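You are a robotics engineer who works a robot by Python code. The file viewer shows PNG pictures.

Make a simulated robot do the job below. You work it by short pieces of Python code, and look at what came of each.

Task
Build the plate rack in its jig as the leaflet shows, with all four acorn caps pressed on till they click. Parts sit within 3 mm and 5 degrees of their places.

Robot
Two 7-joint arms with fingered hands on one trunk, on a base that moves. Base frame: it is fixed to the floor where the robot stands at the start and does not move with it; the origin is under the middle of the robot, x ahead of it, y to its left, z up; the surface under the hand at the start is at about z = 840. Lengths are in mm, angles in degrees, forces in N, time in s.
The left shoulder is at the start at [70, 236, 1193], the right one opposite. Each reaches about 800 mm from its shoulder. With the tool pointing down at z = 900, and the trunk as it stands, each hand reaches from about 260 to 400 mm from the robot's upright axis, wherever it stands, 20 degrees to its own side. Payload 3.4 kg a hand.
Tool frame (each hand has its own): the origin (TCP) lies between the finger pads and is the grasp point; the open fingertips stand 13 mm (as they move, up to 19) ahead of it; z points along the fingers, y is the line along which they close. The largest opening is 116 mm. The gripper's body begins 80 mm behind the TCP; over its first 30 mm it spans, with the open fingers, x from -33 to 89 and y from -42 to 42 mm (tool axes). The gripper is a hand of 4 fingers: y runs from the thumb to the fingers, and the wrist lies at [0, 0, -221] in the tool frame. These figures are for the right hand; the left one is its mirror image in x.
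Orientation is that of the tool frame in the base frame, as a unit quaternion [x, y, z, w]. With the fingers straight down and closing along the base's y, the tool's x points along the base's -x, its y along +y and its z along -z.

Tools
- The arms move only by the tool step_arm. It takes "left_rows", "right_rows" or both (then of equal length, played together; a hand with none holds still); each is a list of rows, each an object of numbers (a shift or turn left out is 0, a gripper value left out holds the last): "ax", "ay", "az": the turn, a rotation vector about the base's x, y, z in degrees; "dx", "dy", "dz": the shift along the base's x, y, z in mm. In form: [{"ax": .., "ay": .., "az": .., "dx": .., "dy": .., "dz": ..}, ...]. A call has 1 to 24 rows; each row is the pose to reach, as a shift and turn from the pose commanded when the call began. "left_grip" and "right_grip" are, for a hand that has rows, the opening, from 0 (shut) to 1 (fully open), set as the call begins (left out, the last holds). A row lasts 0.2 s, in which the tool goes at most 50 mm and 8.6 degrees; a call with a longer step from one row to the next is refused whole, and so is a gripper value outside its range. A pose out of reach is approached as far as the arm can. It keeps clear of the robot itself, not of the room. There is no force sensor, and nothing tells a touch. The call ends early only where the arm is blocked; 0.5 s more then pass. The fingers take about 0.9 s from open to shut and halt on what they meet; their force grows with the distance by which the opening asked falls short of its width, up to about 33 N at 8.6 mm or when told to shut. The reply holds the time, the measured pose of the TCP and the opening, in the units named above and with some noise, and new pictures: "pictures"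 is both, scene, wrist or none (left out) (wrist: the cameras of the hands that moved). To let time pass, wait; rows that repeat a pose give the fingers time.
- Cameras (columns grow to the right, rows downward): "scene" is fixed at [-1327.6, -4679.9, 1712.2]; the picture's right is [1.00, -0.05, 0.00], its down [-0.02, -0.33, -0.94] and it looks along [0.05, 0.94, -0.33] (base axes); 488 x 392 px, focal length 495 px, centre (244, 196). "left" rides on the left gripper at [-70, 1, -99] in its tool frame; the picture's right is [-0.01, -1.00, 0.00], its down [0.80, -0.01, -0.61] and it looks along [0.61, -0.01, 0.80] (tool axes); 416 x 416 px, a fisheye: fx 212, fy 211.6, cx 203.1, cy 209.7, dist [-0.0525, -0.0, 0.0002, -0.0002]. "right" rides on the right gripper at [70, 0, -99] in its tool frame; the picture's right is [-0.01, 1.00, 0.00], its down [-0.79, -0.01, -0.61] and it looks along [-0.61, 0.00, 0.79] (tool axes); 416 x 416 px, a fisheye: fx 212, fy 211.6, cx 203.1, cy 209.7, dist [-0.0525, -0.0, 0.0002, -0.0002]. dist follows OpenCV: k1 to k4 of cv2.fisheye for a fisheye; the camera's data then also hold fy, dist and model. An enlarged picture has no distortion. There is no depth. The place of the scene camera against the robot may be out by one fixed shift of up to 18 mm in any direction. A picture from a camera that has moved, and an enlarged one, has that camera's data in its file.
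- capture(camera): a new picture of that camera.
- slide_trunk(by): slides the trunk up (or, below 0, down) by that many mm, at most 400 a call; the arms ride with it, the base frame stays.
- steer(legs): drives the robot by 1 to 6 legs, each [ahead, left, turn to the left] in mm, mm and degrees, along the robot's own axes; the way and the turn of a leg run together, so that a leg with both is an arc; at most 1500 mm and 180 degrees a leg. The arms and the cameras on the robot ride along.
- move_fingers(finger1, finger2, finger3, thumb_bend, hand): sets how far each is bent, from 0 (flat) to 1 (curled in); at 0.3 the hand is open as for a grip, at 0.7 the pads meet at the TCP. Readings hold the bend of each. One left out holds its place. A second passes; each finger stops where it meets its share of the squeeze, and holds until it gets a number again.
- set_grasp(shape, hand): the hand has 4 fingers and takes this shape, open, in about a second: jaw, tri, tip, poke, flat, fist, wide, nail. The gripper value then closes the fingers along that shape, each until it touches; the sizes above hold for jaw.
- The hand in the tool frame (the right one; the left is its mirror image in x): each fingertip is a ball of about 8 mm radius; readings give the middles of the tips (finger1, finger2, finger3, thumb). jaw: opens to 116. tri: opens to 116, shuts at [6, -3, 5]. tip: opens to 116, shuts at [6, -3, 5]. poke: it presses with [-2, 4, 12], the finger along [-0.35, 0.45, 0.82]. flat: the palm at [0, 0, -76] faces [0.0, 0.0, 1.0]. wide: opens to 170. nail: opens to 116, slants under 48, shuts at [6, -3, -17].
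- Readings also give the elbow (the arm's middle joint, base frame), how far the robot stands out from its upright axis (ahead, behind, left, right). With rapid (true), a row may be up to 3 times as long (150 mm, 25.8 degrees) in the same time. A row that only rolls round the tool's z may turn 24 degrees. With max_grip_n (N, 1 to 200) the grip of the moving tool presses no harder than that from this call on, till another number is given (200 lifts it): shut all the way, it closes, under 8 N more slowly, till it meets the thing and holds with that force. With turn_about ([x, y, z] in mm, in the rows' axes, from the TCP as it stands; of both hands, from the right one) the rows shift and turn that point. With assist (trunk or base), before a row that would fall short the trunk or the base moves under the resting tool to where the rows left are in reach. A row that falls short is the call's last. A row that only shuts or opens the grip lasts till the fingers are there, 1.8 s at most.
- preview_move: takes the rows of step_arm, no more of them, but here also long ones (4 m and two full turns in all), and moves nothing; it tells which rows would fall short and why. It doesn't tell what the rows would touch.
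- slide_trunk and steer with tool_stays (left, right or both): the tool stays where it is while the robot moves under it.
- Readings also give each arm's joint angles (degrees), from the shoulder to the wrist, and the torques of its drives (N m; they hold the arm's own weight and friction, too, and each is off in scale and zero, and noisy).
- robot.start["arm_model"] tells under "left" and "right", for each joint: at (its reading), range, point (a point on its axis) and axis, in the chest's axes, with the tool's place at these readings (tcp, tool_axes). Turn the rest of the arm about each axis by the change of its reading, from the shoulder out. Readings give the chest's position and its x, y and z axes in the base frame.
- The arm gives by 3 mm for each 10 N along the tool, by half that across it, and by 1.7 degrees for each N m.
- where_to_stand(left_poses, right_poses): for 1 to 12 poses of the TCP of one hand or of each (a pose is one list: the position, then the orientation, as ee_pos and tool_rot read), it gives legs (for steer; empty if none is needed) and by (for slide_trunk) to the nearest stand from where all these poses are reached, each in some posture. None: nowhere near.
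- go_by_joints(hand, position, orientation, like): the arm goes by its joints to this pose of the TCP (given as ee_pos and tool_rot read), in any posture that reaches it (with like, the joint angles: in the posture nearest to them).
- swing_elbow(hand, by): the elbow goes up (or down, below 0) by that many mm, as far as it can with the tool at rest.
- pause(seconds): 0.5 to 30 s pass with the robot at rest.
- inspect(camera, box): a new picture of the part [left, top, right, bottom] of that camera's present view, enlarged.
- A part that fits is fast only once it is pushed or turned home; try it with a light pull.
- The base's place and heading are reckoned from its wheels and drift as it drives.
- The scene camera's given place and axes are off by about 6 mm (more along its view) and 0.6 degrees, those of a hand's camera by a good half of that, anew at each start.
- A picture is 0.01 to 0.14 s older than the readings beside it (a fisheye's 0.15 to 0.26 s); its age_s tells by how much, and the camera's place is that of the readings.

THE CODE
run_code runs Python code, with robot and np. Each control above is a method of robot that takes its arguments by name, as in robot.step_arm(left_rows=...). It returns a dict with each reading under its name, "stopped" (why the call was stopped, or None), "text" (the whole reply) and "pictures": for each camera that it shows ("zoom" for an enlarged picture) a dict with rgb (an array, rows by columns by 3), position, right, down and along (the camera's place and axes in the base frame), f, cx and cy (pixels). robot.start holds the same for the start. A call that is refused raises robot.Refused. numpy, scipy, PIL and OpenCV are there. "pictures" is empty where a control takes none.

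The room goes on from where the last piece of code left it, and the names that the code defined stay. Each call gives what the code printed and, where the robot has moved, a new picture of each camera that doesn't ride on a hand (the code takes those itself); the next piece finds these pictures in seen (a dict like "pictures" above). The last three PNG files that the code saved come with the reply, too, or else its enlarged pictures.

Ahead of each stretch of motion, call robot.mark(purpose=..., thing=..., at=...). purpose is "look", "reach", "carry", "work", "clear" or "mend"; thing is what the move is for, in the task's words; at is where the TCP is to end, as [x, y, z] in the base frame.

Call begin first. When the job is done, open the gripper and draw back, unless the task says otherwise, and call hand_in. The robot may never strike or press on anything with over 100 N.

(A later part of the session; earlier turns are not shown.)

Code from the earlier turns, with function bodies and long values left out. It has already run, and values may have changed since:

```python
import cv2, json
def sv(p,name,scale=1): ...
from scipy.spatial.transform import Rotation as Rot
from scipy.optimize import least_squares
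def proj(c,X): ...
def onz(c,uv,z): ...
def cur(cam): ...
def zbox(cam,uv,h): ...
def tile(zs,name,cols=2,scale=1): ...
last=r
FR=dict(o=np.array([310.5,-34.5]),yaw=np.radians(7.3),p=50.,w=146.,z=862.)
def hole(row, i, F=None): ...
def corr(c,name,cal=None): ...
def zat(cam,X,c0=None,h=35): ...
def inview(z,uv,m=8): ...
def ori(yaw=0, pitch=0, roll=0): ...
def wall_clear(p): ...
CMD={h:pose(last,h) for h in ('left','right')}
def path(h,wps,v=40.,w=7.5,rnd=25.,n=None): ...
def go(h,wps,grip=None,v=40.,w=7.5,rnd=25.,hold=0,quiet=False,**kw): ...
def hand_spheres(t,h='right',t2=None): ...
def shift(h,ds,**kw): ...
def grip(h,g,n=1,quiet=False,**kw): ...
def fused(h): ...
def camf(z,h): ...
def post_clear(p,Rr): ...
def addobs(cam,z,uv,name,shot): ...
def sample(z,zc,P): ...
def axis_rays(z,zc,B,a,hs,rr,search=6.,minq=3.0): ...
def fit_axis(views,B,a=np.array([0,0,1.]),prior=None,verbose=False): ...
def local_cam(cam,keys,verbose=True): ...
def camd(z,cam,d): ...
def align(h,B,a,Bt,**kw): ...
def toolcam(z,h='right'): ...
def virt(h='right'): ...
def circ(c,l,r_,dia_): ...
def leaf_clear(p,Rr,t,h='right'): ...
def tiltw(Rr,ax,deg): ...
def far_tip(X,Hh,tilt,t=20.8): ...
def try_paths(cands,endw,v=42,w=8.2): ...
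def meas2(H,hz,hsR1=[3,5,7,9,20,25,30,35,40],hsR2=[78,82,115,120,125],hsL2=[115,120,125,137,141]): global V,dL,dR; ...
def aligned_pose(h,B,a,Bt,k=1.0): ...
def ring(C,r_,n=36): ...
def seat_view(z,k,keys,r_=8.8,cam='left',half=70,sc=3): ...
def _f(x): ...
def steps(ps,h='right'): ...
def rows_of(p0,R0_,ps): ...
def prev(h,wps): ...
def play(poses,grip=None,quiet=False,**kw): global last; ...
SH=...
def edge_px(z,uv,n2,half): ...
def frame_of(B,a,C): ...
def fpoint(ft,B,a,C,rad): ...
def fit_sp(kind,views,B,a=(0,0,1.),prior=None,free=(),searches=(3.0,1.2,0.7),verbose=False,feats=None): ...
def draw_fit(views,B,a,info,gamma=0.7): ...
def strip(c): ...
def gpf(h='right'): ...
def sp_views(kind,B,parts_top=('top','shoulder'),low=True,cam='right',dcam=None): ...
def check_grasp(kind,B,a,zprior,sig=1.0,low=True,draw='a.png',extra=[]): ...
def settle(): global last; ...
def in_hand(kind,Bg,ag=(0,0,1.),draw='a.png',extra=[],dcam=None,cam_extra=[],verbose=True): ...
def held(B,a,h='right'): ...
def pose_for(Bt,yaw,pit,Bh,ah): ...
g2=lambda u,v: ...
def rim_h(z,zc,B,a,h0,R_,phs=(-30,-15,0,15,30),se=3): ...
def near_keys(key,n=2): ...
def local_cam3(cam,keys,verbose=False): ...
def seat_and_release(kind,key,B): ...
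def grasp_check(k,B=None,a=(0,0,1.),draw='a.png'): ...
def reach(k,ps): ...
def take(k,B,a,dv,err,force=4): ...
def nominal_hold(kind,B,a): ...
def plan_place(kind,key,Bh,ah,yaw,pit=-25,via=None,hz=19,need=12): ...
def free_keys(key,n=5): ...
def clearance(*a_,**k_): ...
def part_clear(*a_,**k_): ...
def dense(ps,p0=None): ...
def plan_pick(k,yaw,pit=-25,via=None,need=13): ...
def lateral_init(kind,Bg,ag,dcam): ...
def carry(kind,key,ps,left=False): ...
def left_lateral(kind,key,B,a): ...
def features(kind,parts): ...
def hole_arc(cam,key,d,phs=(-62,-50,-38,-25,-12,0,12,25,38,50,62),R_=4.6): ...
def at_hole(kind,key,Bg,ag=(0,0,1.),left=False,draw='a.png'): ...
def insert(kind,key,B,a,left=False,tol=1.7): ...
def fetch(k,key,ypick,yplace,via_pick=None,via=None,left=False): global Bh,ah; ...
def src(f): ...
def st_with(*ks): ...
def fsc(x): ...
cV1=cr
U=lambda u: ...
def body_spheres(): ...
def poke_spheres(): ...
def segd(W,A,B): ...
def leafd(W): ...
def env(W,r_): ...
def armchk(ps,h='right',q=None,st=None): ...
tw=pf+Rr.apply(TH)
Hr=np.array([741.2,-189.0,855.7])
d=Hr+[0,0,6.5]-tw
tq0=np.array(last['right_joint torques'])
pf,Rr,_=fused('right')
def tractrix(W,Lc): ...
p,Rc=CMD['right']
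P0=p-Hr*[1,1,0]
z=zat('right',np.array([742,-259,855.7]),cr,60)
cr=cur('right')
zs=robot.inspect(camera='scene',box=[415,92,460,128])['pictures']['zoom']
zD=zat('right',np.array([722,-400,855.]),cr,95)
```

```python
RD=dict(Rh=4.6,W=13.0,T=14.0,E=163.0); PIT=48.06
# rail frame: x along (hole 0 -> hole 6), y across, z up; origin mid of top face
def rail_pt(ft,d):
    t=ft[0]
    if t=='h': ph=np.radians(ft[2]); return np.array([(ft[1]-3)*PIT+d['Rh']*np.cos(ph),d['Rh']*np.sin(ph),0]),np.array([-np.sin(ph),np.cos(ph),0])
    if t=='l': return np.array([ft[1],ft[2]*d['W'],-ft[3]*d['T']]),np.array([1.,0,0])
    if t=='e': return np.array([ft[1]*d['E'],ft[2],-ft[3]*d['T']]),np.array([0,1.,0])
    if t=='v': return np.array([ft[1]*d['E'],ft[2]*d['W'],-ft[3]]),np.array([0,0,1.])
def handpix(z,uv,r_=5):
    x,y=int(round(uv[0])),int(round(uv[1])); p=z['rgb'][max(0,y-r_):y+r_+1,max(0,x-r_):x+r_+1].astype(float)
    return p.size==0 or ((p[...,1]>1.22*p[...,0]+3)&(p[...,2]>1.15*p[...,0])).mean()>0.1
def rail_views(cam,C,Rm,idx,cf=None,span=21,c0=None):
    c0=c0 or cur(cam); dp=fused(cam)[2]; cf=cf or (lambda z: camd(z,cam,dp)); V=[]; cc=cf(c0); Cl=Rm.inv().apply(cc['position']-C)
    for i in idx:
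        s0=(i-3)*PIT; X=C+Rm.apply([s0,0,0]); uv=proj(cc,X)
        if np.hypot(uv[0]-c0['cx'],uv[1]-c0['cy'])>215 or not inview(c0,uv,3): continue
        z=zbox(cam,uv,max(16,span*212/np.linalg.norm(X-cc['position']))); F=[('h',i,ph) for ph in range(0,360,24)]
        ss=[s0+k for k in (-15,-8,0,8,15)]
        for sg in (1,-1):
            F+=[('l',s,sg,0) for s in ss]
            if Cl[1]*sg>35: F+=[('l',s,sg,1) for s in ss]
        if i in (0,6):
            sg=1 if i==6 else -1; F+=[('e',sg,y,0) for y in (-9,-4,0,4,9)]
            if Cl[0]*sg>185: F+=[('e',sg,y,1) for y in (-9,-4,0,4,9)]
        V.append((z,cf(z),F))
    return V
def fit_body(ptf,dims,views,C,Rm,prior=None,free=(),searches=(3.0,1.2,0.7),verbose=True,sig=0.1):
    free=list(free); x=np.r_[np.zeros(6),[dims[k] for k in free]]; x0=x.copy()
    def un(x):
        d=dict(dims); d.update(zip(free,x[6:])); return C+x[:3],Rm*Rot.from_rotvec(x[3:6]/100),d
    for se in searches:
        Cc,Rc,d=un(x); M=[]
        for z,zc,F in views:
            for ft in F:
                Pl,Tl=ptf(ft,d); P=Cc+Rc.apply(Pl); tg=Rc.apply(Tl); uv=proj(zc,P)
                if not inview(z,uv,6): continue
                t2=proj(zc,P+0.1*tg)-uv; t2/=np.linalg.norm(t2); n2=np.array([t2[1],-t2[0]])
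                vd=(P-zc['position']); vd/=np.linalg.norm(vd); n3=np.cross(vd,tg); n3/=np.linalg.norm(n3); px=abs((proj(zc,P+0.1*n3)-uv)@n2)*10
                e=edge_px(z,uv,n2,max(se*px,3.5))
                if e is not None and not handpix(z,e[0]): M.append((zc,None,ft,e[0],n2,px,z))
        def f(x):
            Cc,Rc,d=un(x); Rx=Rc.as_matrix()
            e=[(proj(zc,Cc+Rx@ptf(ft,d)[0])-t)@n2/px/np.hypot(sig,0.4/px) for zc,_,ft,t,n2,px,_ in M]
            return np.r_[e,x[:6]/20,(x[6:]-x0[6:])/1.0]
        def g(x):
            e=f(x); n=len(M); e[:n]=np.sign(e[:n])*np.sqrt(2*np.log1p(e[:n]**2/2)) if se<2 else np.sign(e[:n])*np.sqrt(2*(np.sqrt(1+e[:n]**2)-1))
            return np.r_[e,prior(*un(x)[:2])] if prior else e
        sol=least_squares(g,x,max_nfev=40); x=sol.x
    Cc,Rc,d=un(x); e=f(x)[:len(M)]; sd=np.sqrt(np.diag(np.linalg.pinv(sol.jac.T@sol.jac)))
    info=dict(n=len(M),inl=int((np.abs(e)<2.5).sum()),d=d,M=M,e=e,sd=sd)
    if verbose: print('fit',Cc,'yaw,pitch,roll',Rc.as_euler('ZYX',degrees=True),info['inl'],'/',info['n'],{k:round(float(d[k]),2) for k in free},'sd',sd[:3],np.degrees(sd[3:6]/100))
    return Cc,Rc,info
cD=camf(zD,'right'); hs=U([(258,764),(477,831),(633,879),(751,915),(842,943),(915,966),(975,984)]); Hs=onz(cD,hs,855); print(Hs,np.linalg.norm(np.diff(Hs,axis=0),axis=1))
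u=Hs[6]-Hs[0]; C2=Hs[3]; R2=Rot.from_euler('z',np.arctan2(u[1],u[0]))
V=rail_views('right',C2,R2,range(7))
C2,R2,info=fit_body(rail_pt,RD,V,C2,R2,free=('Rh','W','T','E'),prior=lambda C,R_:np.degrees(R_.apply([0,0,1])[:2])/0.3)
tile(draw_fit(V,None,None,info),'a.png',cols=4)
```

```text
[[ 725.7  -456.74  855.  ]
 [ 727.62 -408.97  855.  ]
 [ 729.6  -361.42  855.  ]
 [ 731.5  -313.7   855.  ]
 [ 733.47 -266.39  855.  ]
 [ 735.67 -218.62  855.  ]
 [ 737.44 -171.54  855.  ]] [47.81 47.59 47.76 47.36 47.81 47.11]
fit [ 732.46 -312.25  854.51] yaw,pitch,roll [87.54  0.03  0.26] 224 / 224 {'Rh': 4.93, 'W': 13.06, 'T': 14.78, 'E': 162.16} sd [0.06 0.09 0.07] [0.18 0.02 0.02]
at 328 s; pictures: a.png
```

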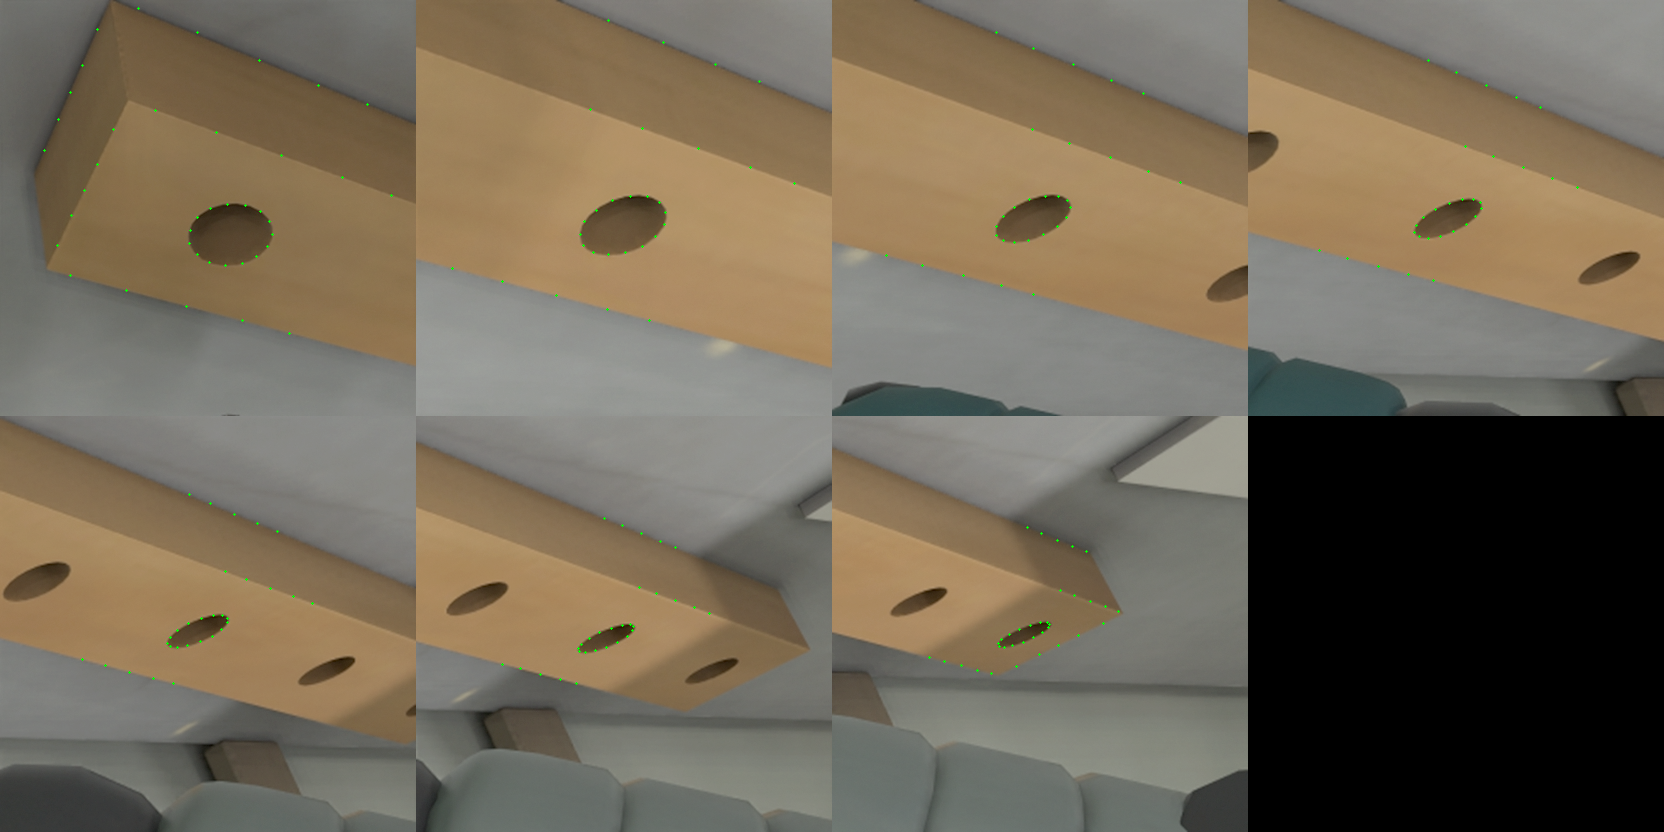

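```python
RD=dict(Rh=4.93,W=13.05,T=14.5,E=162.2)
def jaw_spheres(t,h='right'):
    S=np.vstack([hand_spheres(t,'right')[:-1],np.array(body_spheres(),float)])
    if h=='left': S[:,0]*=-1
    return S
yaw2=R2.as_euler('ZYX',degrees=True)[0]; Rg=ori(yaw2,0); Pg=C2+R2.apply([-26,0,0]); Pg[2]=854.3
ps=path('right',[((715,-385,925),ori(65,-12,5)),(Pg+[0,0,32],Rg)],v=35,rnd=30)
E=[env(p+Rr.apply(jaw_spheres(t)[:,:3]),jaw_spheres(t)[:,3]) for (p,Rr),t in zip([CMD['right']]+ps+[(Pg,Rg)],[66,60,48,36]+[27]*30)]; print(len(ps),{k:min(e[k] for e in E) for k in E[0]},E[-1])
A=armchk(ps+[(Pg,Rg)]); print('forearm to leaflet',min(leafd(a[4]).min() for a in A)-50,np.round(A[-1][0]),A[-1][3],prev('right',ps+[(Pg,Rg)])[:200])
robot.mark(purpose='reach',thing='top rail',at=Pg.round().tolist())
r=robot.set_grasp(shape='jaw',hand='right')
play({'right':ps},{'right':0.34}); settle()
V=rail_views('right',C2,R2,range(7))
C2,R2,info=fit_body(rail_pt,RD,V,C2,R2,prior=lambda C,R_:np.degrees(R_.apply([0,0,1])[:2])/0.3)
tile(draw_fit(V,None,None,info)+[cur('right')],'a.png',cols=4)
pf,Rr,_=fused('right'); print('tcp in rail frame',R2.inv().apply(pf-C2),'tool x in rail frame',R2.inv().apply(Rr.apply([-1,0,0])),'tool y',R2.inv().apply(Rr.apply([0,1,0])))
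```

```text
11 {'wall': 17.5, 'post': 107.7, 'leaf': 107.3, 'capa': 89.6, 'capb': 65.2} {'wall': 17.5, 'post': 107.7, 'leaf': 109.6, 'capa': 89.6, 'capb': 65.2}
forearm to leaflet 105.26518921652203 [  46.   41.  -72.   49. -107.   60.   31.] [ 490.54 -435.77 1235.22] every row is in reach
t 331.3 stopped None
right [ 730.7 -336.6  887.8] ypr [87.41 -0.08 -0.08] w 39.4 q [38.0, 43.0, -52.0, 59.0, -120.0, 70.0, 32.0] elbow [471.3, -457.6, 1224.7]
  meas-cmd [-0.64  1.62  1.5 ] [ 0.08 -0.08 -0.13] tips [[18.0, 27.5, 4.3], [-18.9, 26.1, 4.5], [-18.9, -27.6, 5.3], [19.3, -27.0, 5.2]]
fit [ 733.04 -311.15  855.58] yaw,pitch,roll [87.55 -0.12  0.07] 171 / 176 {} sd [0.01 0.03 0.04] [0.23 0.02 0.01]
tcp in rail frame [-26.29   1.18  32.03] tool x in rail frame [ 1. -0. -0.] tool y [ 0.  1. -0.]
at 332 s; pictures: scene, a.png
```

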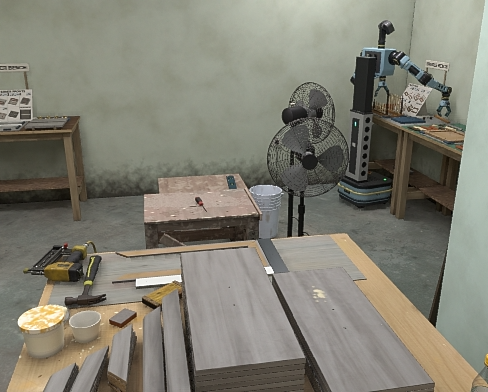

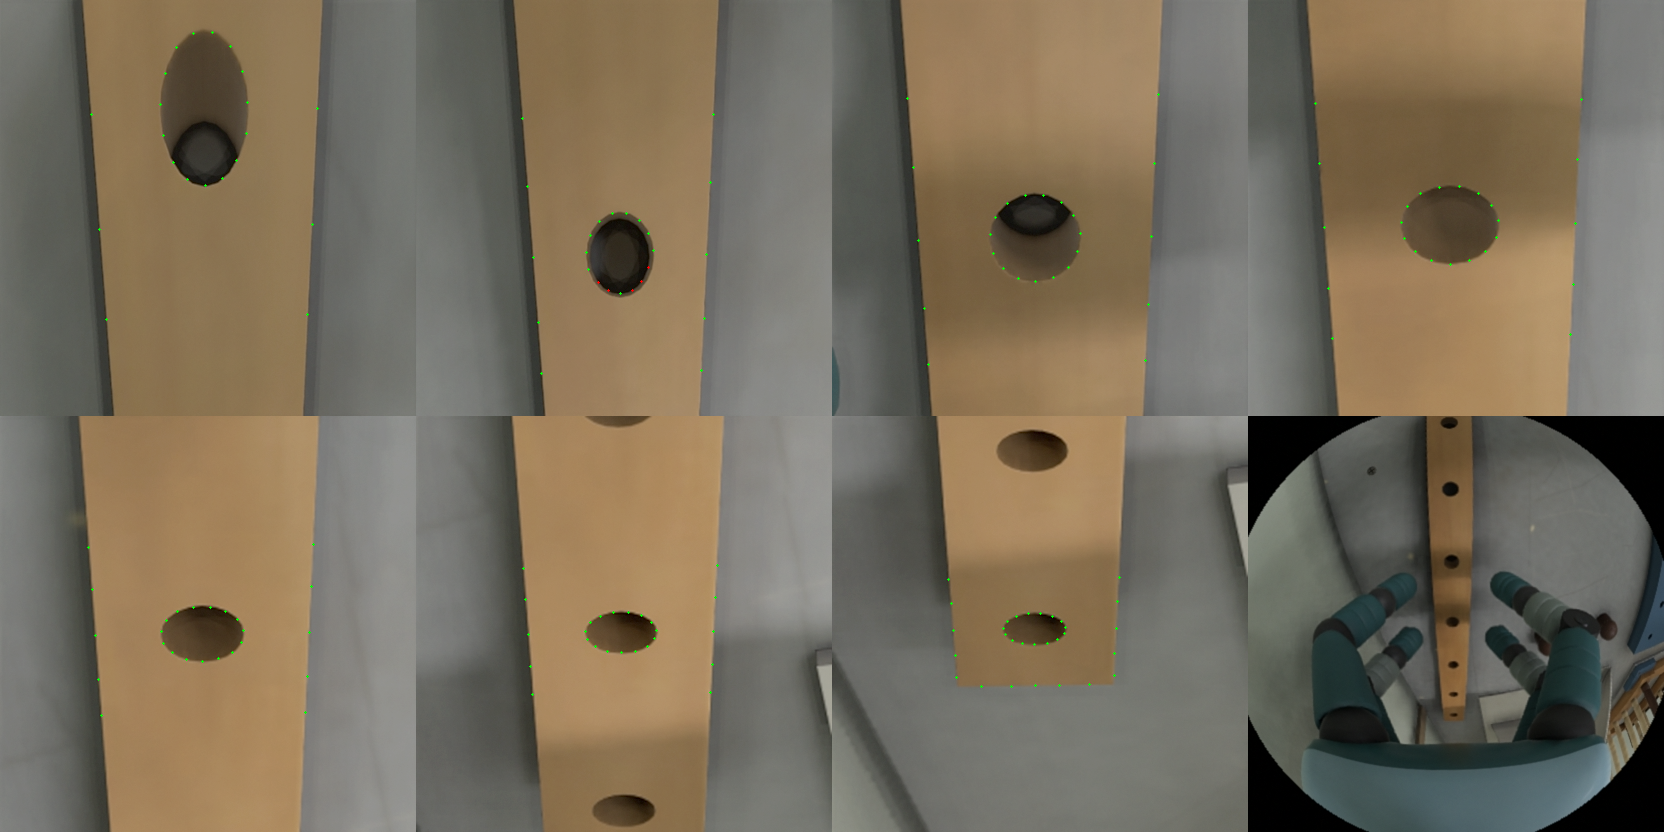

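```python
d=R2.apply([0,-1.2,-32.2]); shift('right',[d*[1,1,0.5],d],v=14,quiet=True)
grip('right',0.0,n=3,max_grip_n=14)
robot.mark(purpose='carry',thing='top rail',at=[390,-54,1035])
shift('right',[[0,0,40]],v=14); settle()
def rail_in_hand(h,Cg,Rg_,draw='a.png',idx=range(7)):
    V=rail_views(h,Cg,Rg_,idx); pf,Rr,_=fused(h)
    C,Rm,info=fit_body(rail_pt,RD,V,Cg,Rg_,prior=lambda C,R_:[np.degrees(R_.apply([0,0,1])@Rr.apply([0,1,0]))/1.0])
    if draw: tile(draw_fit(V,None,None,info)+[cur(h)],draw,cols=4)
    Ch=Rr.inv().apply(C-pf); Rh_=Rr.inv()*Rm; print('rail in tool',Ch,'axis',np.degrees(Rh_.apply([1,0,0])[1:]),'roll',np.degrees(Rh_.apply([0,0,1])[1]))
    return C,Rm,Ch,Rh_
C2,R2,Ch,Rh_=rail_in_hand('right',C2+[0,0,40],R2)
```

```text
t 334.5 stopped None
right [ 731.6 -337.2  855.2] ypr [87.41 -0.   -0.16] w 22.3 q [39.0, 38.0, -52.0, 49.0, -120.0, 66.0, 28.0] elbow [472.1, -432.6, 1214.6]
  meas-cmd [-0.91  1.    1.1 ] [-0.   -0.16 -0.13] tips [[19.4, 18.6, 4.0], [-18.4, 19.1, 4.1], [-18.9, -16.7, 4.2], [19.4, -16.9, 4.0]]
t 336.0 stopped None
right [ 731.3 -337.5  895.5] ypr [87.41 -0.   -0.16] w 22.4 q [38.0, 44.0, -52.0, 60.0, -120.0, 71.0, 33.0] elbow [471.2, -457.6, 1229.1]
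  meas-cmd [-1.21  0.7   1.4 ] [-0.   -0.16 -0.13] tips [[19.4, 18.6, 4.0], [-18.4, 19.1, 4.1], [-18.9, -16.7, 4.2], [19.4, -16.9, 4.0]]
fit [ 731.93 -311.91  896.44] yaw,pitch,roll [87.32  0.16 -0.7 ] 148 / 149 {} sd [0.02 0.04 0.06] [0.31 0.02 0.01]
rail in tool [-26.56   0.85  -1.34] axis [-0.08  0.16] roll 0.5381625887477884
at 336 s; pictures: scene, a.png
```

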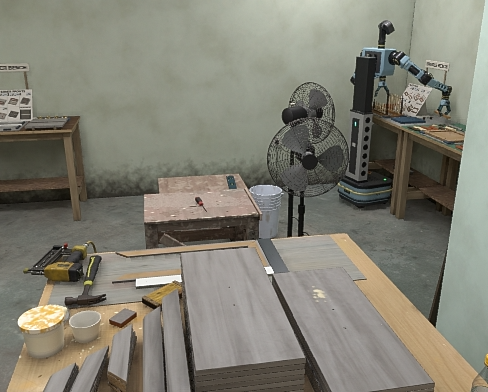

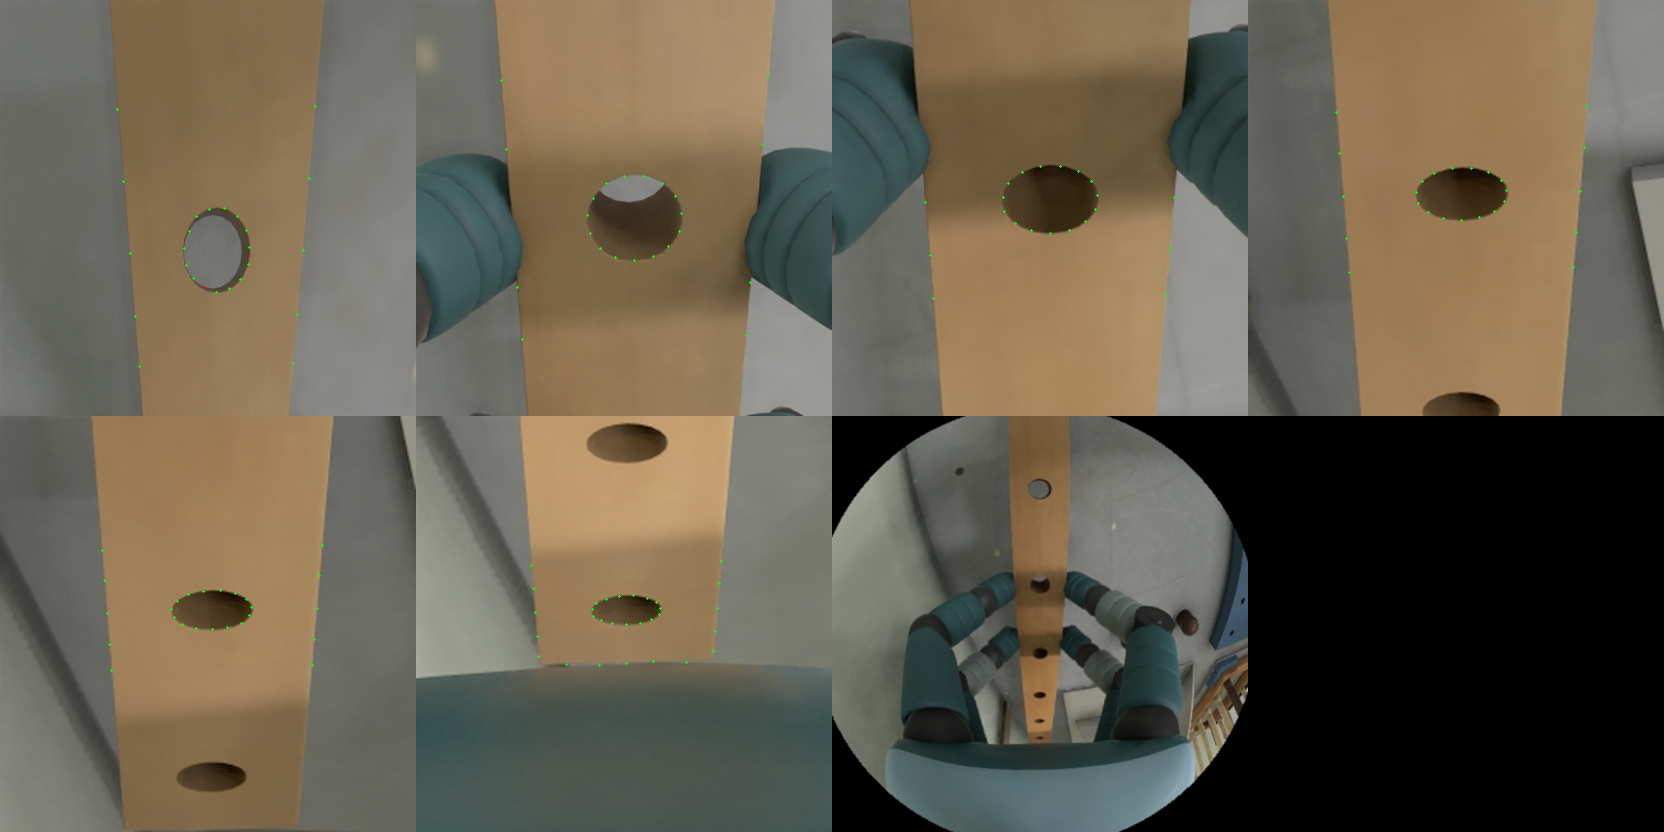

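```python
exv=np.array([np.cos(FR['yaw']),np.sin(FR['yaw']),0]); eyv=np.array([-exv[1],exv[0],0])
H=hole(1,6); c0=cur('left'); dpl=fused('left')[2]
zb=zat('left',H+[0,0,10],c0,24); zt=zat('left',H+[0,0,140],c0,24); V=[(zt,camd(zt,'left',dpl),('shoulder',)),(zb,camd(zb,'left',dpl),('low',))]
B,a,info=fit_sp('LP',V,H,prior=lambda B,a:[(B[2]-H[2])/0.7,a[0]/0.006,a[1]/0.006],searches=(7,3,1.2,0.7),verbose=True); print('offset of post (1,6)',B-H)
tile(draw_fit(V,B,a,info),'b.png')
def rail_pose(Ct,yaw,Ch,Rh_,tilt=0):
    Rt=Rot.from_euler('ZY',[yaw,tilt],degrees=True); Rr=Rt*Rh_.inv(); return np.asarray(Ct,float)-Rr.apply(Ch),Rr
def rail_spheres(): return np.array([[s,y,-7,9.5] for s in np.linspace(-156,156,27) for y in (-6,6)])
YR=np.degrees(FR['yaw'])+90; off=np.r_[(B-H)[:2],0]
Ct=hole(1,3)+off+[0,0,176+14.5+14]
W=[rail_pose((712,-322,1010),89,Ch,Rh_),rail_pose((690,-315,1150),91,Ch,Rh_),rail_pose((585,-230,1150),94,Ch,Rh_),rail_pose(Ct+[15,-10,25],YR,Ch,Rh_),rail_pose(Ct,YR,Ch,Rh_)]
ps=path('right',W,v=42,rnd=45); RS=rail_spheres()
E=[env((p+Rr.apply(Ch))+(Rr*Rh_).apply(RS[:,:3]),RS[:,3]) for p,Rr in dense(ps)]; print('rail',len(ps),steps(ps),{k:min(e[k] for e in E) for k in E[0]})
E=[env(p+Rr.apply(jaw_spheres(20)[:,:3]),jaw_spheres(20)[:,3]) for p,Rr in dense(ps)]; print('hand',{k:min(e[k] for e in E) for k in E[0]})
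A=armchk(ps); print('forearm to leaflet',min(leafd(a[4]).min() for a in A)-50,np.round(A[-1][0]),A[-1][3],prev('right',ps)[:200])
pl=path('left',[((345,250,1062),ori(94,19))],v=10); print(len(pl),prev('left',pl)[:200])
```

```text
fit [363.61 118.99 868.86] tilt [-0.12 -0.33] 27 / 32 {'Rb': 8.83} sd [0.04 0.19 0.19 0.05 0.38]
offset of post (1,6) [-4.71  4.53  1.12]
rail 19 (np.float64(40.5), np.float64(0.9)) {'wall': 37.5, 'post': 21.7, 'leaf': 12.6, 'capa': 133.3, 'capb': 47.1}
hand {'wall': 22.1, 'post': 110.0, 'leaf': 65.7, 'capa': 119.4, 'capb': 84.4}
forearm to leaflet 108.93843041961156 [  88.   17. -107.  122. -100.   76.  120.] [ 547.26 -299.44 1368.74] every row is in reach
10 every row is in reach
at 336 s; pictures: scene, b.png
```

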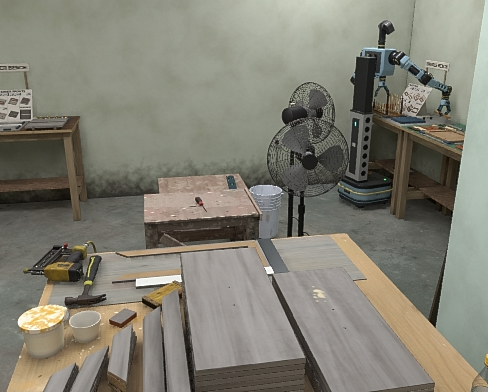

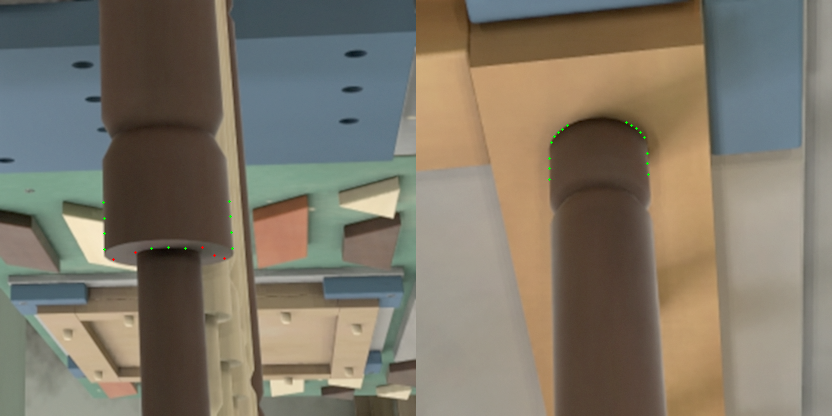

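```python
W=[rail_pose((718,-322,1010),88.5,Ch,Rh_),rail_pose((708,-318,1165),90,Ch,Rh_),rail_pose((585,-230,1155),94,Ch,Rh_),rail_pose(Ct+[15,-10,25],YR,Ch,Rh_),rail_pose(Ct,YR,Ch,Rh_)]
ps=path('right',W,v=42,rnd=40)
E=[env((p+Rr.apply(Ch))+(Rr*Rh_).apply(RS[:,:3]),RS[:,3]) for p,Rr in dense(ps)]; m={k:min(e[k] for e in E) for k in E[0]}; print('rail',len(ps),steps(ps),m)
assert m['leaf']>20
pl=path('left',[((341,252,1062),ori(94,19))],n=12); pl=[CMD['left']]*(len(ps)-14)+pl
robot.mark(purpose='carry',thing='top rail',at=(ps[-1][0]-[0,0,40]).round().tolist())
play({'right':ps,'left':pl}); settle()
C2,R2,Ch,Rh_=rail_in_hand('right',Ct,Rot.from_euler('z',YR,degrees=True))
cl=cur('left'); zL=zat('left',hole(1,6)+off+[0,0,185],cl,35); tile([cl,zL],'b.png',scale=2)
print('left elbow',wall_clear(np.array(last['left_elbow'])))
```

```text
rail 20 (np.float64(40.0), np.float64(1.1)) {'wall': 36.3, 'post': 20.5, 'leaf': 32.0, 'capa': 134.2, 'capb': 47.8}
t 341.8 stopped None
right [ 385.   -51.1 1070.6] ypr [97.38 -0.35  0.46] w 22.3 q [61.0, 20.0, -86.0, 123.0, -116.0, 99.0, 113.0] elbow [518.0, -327.2, 1257.2]
left [ 342.   252.4 1061. ] ypr [94.14 18.89  0.2 ] w 115.9 q [-6.0, 46.0, 6.0, 119.0, -111.0, 108.0, 7.0] elbow [42.6, 277.4, 1191.0]
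  meas-cmd [-1.52 -0.89 -0.22] [ 0.2  -0.05 -0.12] tips [[19.4, 18.6, 4.0], [-18.4, 19.1, 4.1], [-18.9, -16.7, 4.2], [19.4, -16.9, 4.0]]
  meas-cmd [ 1.   0.4 -1. ] [0.1  0.19 0.08] tips [[-18.4, 66.0, 5.5], [19.6, 65.8, 4.8], [19.4, -65.8, 4.6], [-19.1, -66.3, 4.7]]
fit [ 382.08  -24.02 1070.89] yaw,pitch,roll [97.48  0.1   0.5 ] 145 / 149 {} sd [0.02 0.04 0.06] [0.32 0.02 0.01]
rail in tool [-26.66   0.12  -1.01] axis [0.1  0.46] roll -0.03197467039868733
left elbow 153.81237760000005
at 342 s; pictures: scene, a.png, b.png
```

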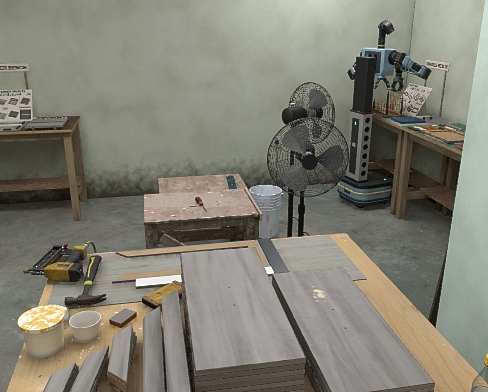

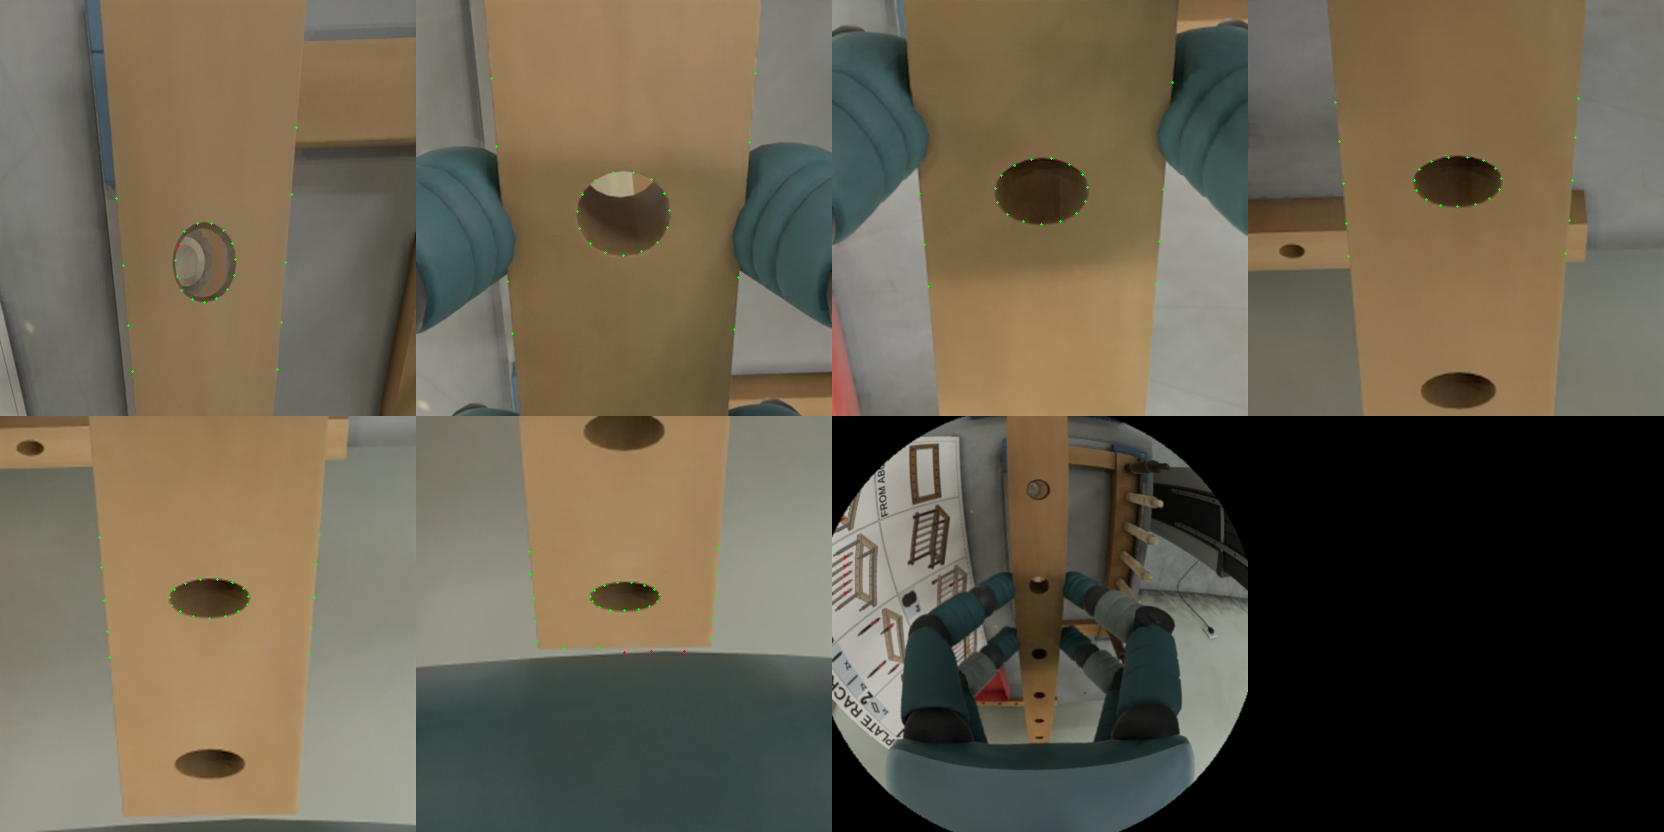

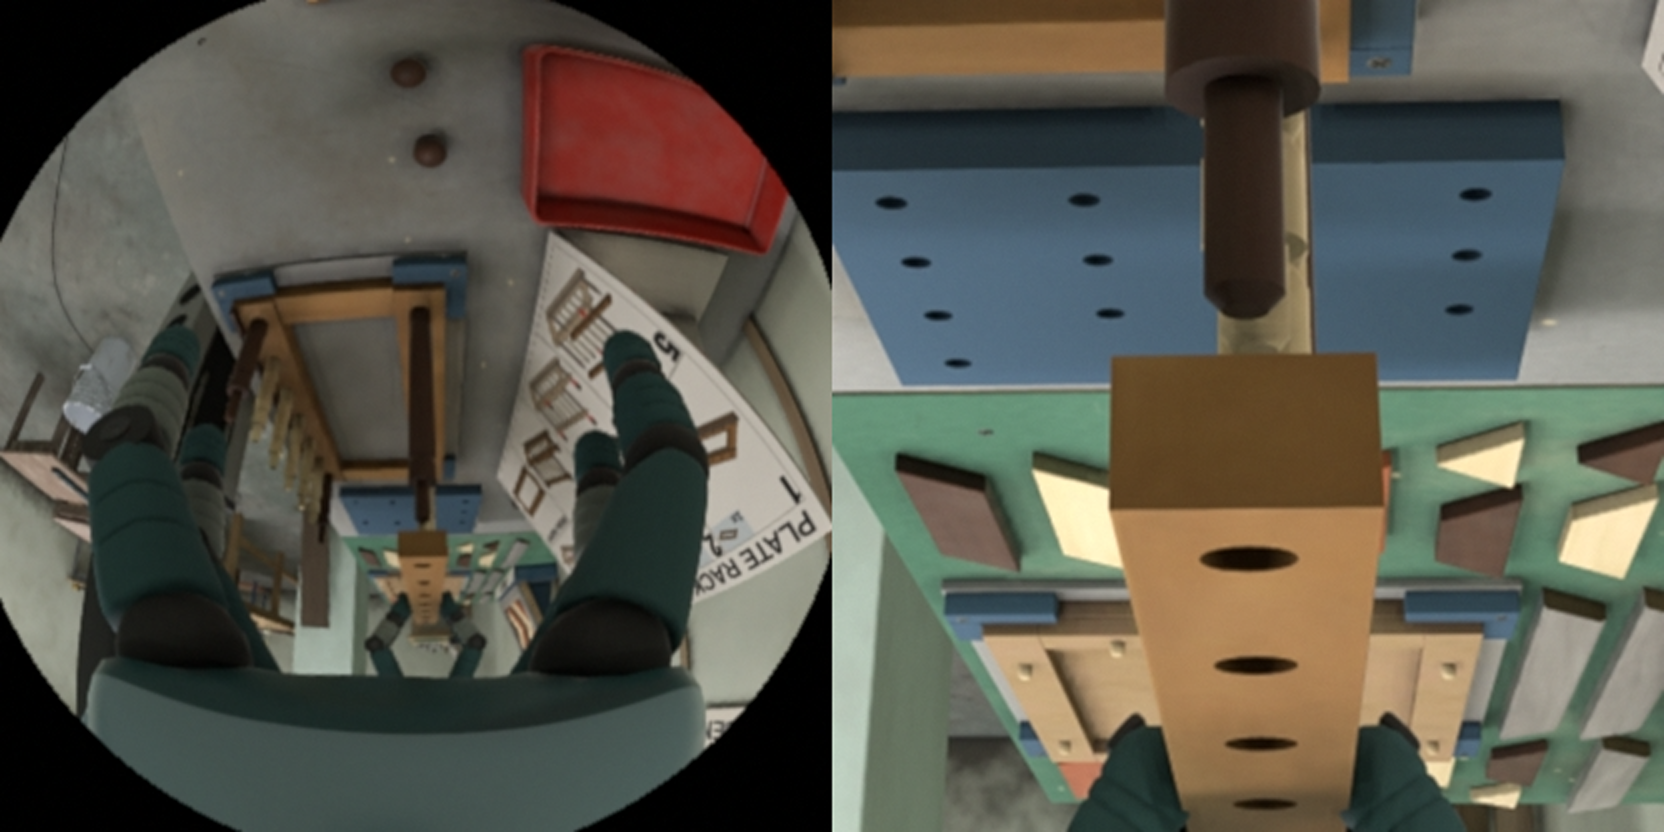

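```python
def ten_pt(ft,d):
    r_,h={'f':(d['Rf'],0),'t':(d['Rt'],-d['ch']),'c':(d['Rc'],-d['T'])}[ft[0]]; ph=np.radians(ft[1])
    return np.array([r_*np.cos(ph),r_*np.sin(ph),h]),np.array([-np.sin(ph),np.cos(ph),0])
TD=dict(Rf=2.95,Rt=4.46,ch=1.5,Rc=7.0,T=14.)
def through(h,C,Rm,i,ztop,guess=None):
    """tenon top seen through rail hole i; returns its place in the rail frame"""
    X=C+Rm.apply([(i-3)*PIT,0,0]); dp=fused(h)[2]; z=zat(h,X,None,16); zc=camd(z,h,dp); cam=zc['position']
    def vis(P,m=0.35):
        a,b=Rm.inv().apply(cam-X),Rm.inv().apply(P-X); ok=True
        for zz in (0,-RD['T']):
            if b[2]<zz: q=a+(b-a)*(zz-a[2])/(b[2]-a[2]); ok&=np.hypot(*q[:2])<RD['Rh']-m
        return ok
    lg=np.log(cv2.GaussianBlur(z['rgb'],(0,0),1.5).astype(np.float32)+25); gx=cv2.Sobel(lg,cv2.CV_32F,1,0,ksize=3); gy=cv2.Sobel(lg,cv2.CV_32F,0,1,ksize=3)
    F=[(t,ph) for t in 'ftc' for ph in range(0,360,10)]; Pl=np.array([ten_pt(f,TD)[0] for f in F]); Tl=np.array([ten_pt(f,TD)[1] for f in F]); best=None
    a=Rm.inv().apply(cam-X); Ri=Rm.inv().as_matrix()
    for dx in np.arange(-6,6.01,0.2):
        for dy in np.arange(-6,6.01,0.2):
            T=np.array([X[0]+dx,X[1]+dy,ztop]); P=T+Pl; b=(P-X)@Ri.T; ok=np.ones(len(P),bool)
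            for zz in (0,-RD['T']):
                q=a+(b-a)*((zz-a[2])/(b[:,2]-a[2]))[:,None]; ok&=(np.hypot(q[:,0],q[:,1])<RD['Rh']-0.45)|(b[:,2]>zz)
            if ok.sum()<12: continue
            uv=proj(zc,P[ok]); t2=proj(zc,P[ok]+0.1*Tl[ok])-uv; t2/=np.linalg.norm(t2,axis=1,keepdims=True); ii=np.clip(np.round(uv).astype(int),0,z['rgb'].shape[0]-1)
            g=np.linalg.norm(gx[ii[:,1],ii[:,0]]*t2[:,1:2]-gy[ii[:,1],ii[:,0]]*t2[:,0:1],axis=1); sc=np.sqrt(g).sum()/np.sqrt(ok.sum())
            if best is None or sc>best[0]: best=(sc,T,ok)
    T=best[1]; Fv=[f for f,o in zip(F,best[2]) if o]; V=[(z,zc,Fv)]
    T,_,info=fit_body(ten_pt,TD,V,T,Rot.identity(),prior=lambda C_,R_:np.r_[(C_[2]-ztop)/0.3,R_.as_rotvec()*500],searches=(0.35,0.3),verbose=False,sig=0.06)
    e=Rm.inv().apply(T-X); print('tenon',i,'in rail frame (along, across, up)',e,info['inl'],'/',info['n'])
    return e,T,draw_fit(V,None,None,info)[0]
def far_end(h,C,Rm,key,kind,i):
    """end of the rail and the post under it, seen along the row by the other hand's camera"""
    c0=cur(h); dp=fused(h)[2]; V=rail_views(h,C,Rm,[i,i+(-1 if i==6 else 1),3],c0=c0); s0=(i-3)*PIT; sg=1 if i==6 else -1
    z,zc,F=V[0]; V[0]=(z,zc,F+[('v',sg,s_,zz) for s_ in (1,-1) for zz in (3,6,9,12)])
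    Cl,Rl,info=fit_body(rail_pt,RD,V,C,Rm,searches=(4,2,1,0.6),prior=lambda C_,R_:np.r_[(Rm.inv().apply(C_-C))[0]/1.0,np.degrees((Rm.inv()*R_).as_rotvec())/0.5])
    X=Cl+Rl.apply([s0,0,0]); H=np.r_[X[:2],FR['z']+0.8]; L=SH[kind]['L']
    zt=zat(h,H+[0,0,L+5],c0,22); zb=zat(h,H+[0,0,10],c0,22); ztop=min(26,X[2]-RD['T']-H[2]-L-6)
    Vp=[(zt,camd(zt,h,dp),[('s',L+hh,'Rt',s_) for hh in np.arange(5,max(ztop-1,5),2.5) for s_ in (1,-1)]+[('s',L-hh,'Rc',s_) for hh in (1.5,3,4.5,6,7.5,9) for s_ in (1,-1)]+[('c',L,'Rc',ph) for ph in (-70,-55,-40,-25,-10,10,25,40,55,70)]),(zb,camd(zb,h,dp),('low',))]
    B,a,i2=fit_sp(kind,Vp,H,prior=lambda B,a:[(B[2]-H[2])/1.0,a@eyv/0.003],searches=(3,1.2,0.7),verbose=True)
    e=Rl.inv().apply(B+a*(L+26)-X); print('post top in rail frame (along, across, up)',e)
    return e,Cl,Rl,draw_fit(V[:1],None,None,info)+draw_fit(Vp,B,a,i2)
e1,T1,im1=through('right',C2,R2,1,FR['z']+164+0.5)
e6,Cl,Rl,ims=far_end('left',C2,R2,(1,6),'LP',6)
tile([im1]+ims,'a.png',cols=2,scale=1.6)
```

```text
tenon 1 in rail frame (along, across, up) [ -0.45  -3.51 -38.79] 49 / 49
fit [ 383.43  -25.01 1071.34] yaw,pitch,roll [97.45  0.45  0.5 ] 74 / 78 {} sd [0.1  0.43 0.07] [0.24 0.03 0.04]
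fit [364.82 117.41 867.55] tilt [-0.05 -0.24] 50 / 53 {'Rb': 8.83} sd [0.05 0.27 0.31 0.04 0.22]
post top in rail frame (along, across, up) [ -1.05  -0.01 -26.66]
at 342 s; pictures: a.png
```

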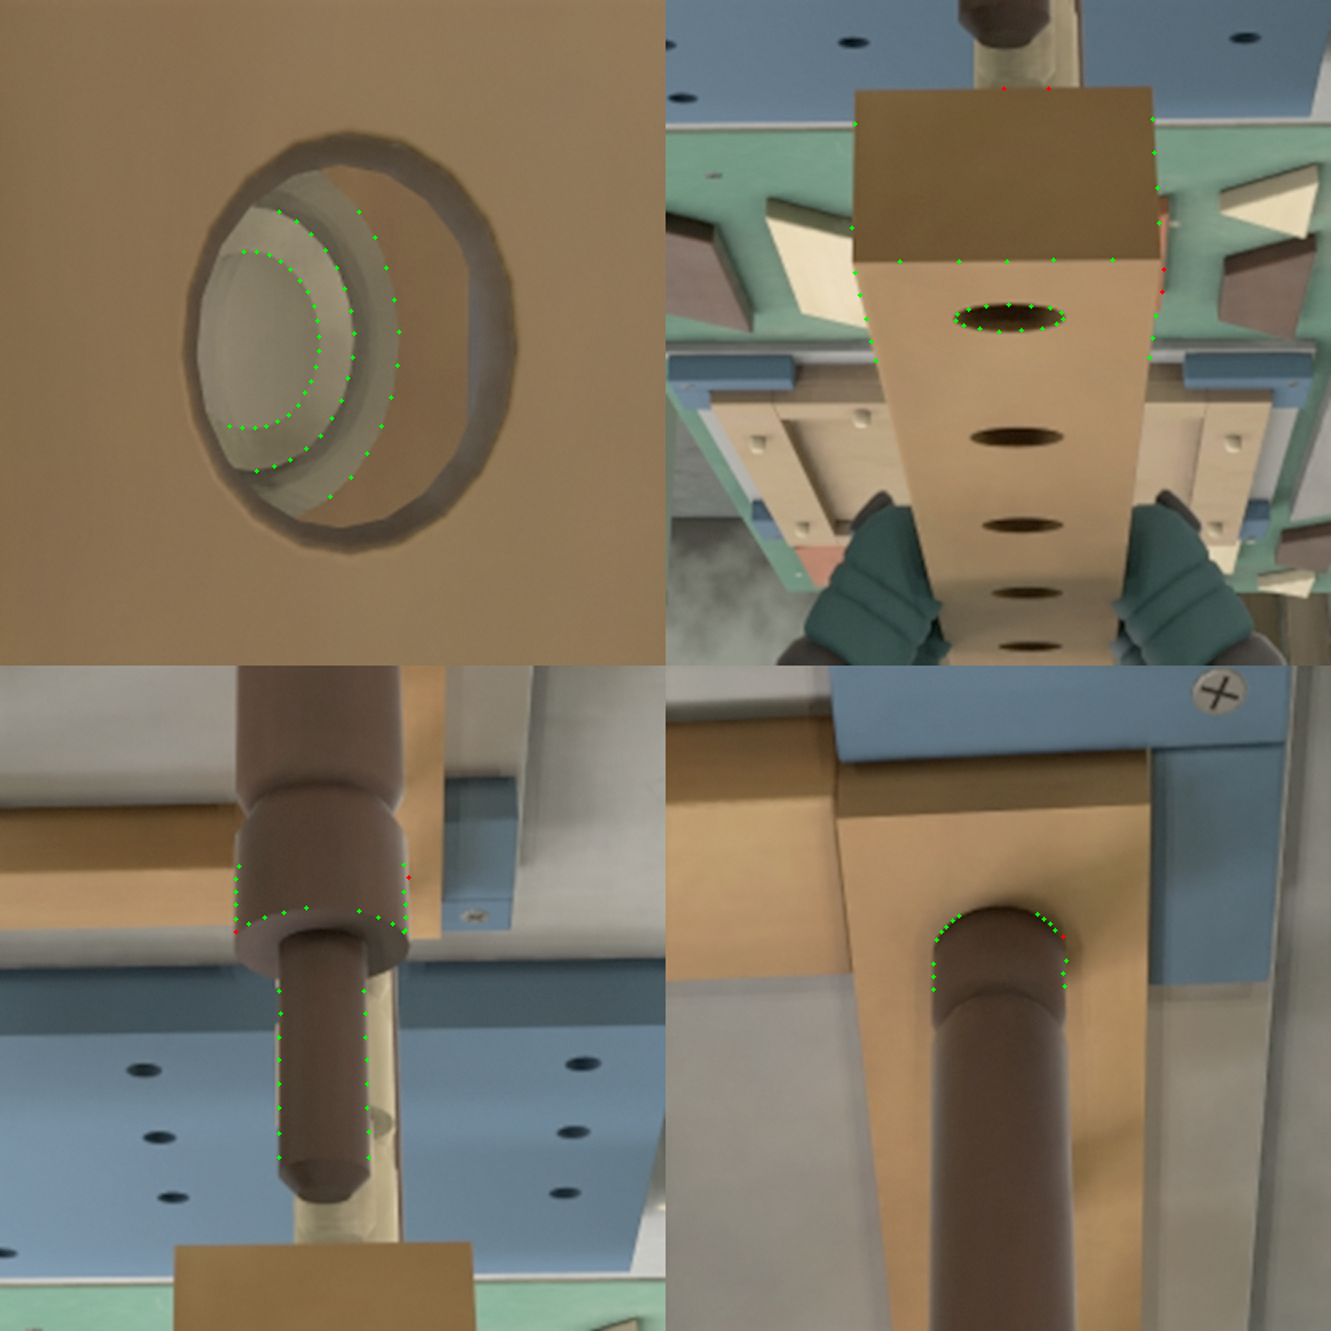

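```python
def rail_err(en,ef,Rn,Rf,i_n,i_f):
    # level-frame offsets of the tenons from the holes' lower mouths
    out=[]
    for e,Rm in ((en,Rn),(ef,Rf)):
        w=Rm.apply(e-[0,0,-RD['T']]); out.append(Rot.from_euler('z',Rm.as_euler('ZYX')[0]).inv().apply(w))
    dn,df=out; dyaw=(df[1]-dn[1])/((i_f-i_n)*PIT); mid=dn[1]+dyaw*(3-i_n)*PIT
    print('near',dn,'far',df,'-> along %.2f across %.2f yaw %.2f deg; at the posts %.2f %.2f'%(dn[0],mid,np.degrees(dyaw),mid-3*PIT*dyaw,mid+3*PIT*dyaw))
    return dn[0],mid,dyaw,-df[2]
def rail_move(h,C,Rm,al,ac,dyaw,dzs,level=1.0,pitch=None):
    y,pt,ro=Rm.as_euler('ZYX'); pt=pt if pitch is None else np.radians(pitch); Rc=Rot.from_euler('z',y+dyaw)*Rot.from_euler('YX',[-pt*level,-ro*level])*Rot.from_euler('z',-y)
    p,Rr=CMD[h]; pf=fused(h)[0]; Cb=C+Rm.apply([0,0,-RD['T']]); d=Rot.from_euler('z',y).apply([al,ac,0]); pn=p+(Cb+d+Rc.apply(pf-Cb)-pf)
    play({h:[(pn-[0,0,dz],Rc*Rr) for dz in dzs]},quiet=True); settle()
    return C+d-[0,0,dzs[-1]],Rc*Rm
def rail_measure(h,ho,C,Rm,row,i_n=1,i_f=6):
    kind='LP' if row else 'SP'
    C,Rm,Ch,Rh_=rail_in_hand(h,C,Rm,draw=None)
    en,Tn,im1=through(h,C,Rm,i_n,FR['z']+SH[kind]['L']+14.5)
    ef,Cl,Rl,ims=far_end(ho,C,Rm,(row,i_f),kind,i_f); tile([im1]+ims,'a.png',cols=2,scale=1.3)
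    print('torques',last[h+'_joint torques'],'tips',last[h+'_fingertips'])
    return C,Rm,rail_err(en,ef,Rm,Rl,i_n,i_f)
al,ac,dy,gap=rail_err(e1,e6,R2,Rl,1,6)
robot.mark(purpose='work',thing='top rail onto the back row',at=(CMD['right'][0]-[0,0,gap+26]).round().tolist())
Cg,Rg_=rail_move('right',C2,R2,al,ac,dy,[3,7,gap-2.5],pitch=0.2)
C2,R2,(al,ac,dy,gap)=rail_measure('right','left',Cg,Rg_,1)
```

```text
near [ -0.49  -3.3  -24.32] far [ -1.14   0.09 -12.15] -> along -0.49 across -1.94 yaw 0.81 deg; at the posts -3.98 0.09
fit [ 385.41  -24.22 1062.66] yaw,pitch,roll [98.38 -0.    0.2 ] 147 / 150 {} sd [0.02 0.04 0.05] [0.32 0.02 0.01]
rail in tool [-26.59   0.16  -1.03] axis [0.1  0.49] roll -0.07281356676435392
tenon 1 in rail frame (along, across, up) [ -0.68   1.22 -29.85] 59 / 59
fit [ 386.18  -23.7  1062.61] yaw,pitch,roll [98.21  0.18  0.21] 68 / 75 {} sd [0.1  0.47 0.09] [0.26 0.03 0.04]
fit [364.77 117.32 867.56] tilt [-0.04 -0.24] 49 / 52 {'Rb': 8.83} sd [0.05 0.27 0.31 0.04 0.22]
post top in rail frame (along, across, up) [ -2.19   1.19 -18.61]
torques [9.77, -1.46, 5.45, 2.29, 0.01, 0.01, 0.04] tips [[19.4, 18.6, 4.0], [-18.4, 19.1, 4.1], [-18.9, -16.7, 4.2], [19.4, -16.9, 4.0]]
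near [ -0.68   1.27 -15.35] far [-2.2   1.21 -4.1 ] -> along -0.68 across 1.25 yaw -0.01 deg; at the posts 1.28 1.21
at 344 s; pictures: scene, a.png
```

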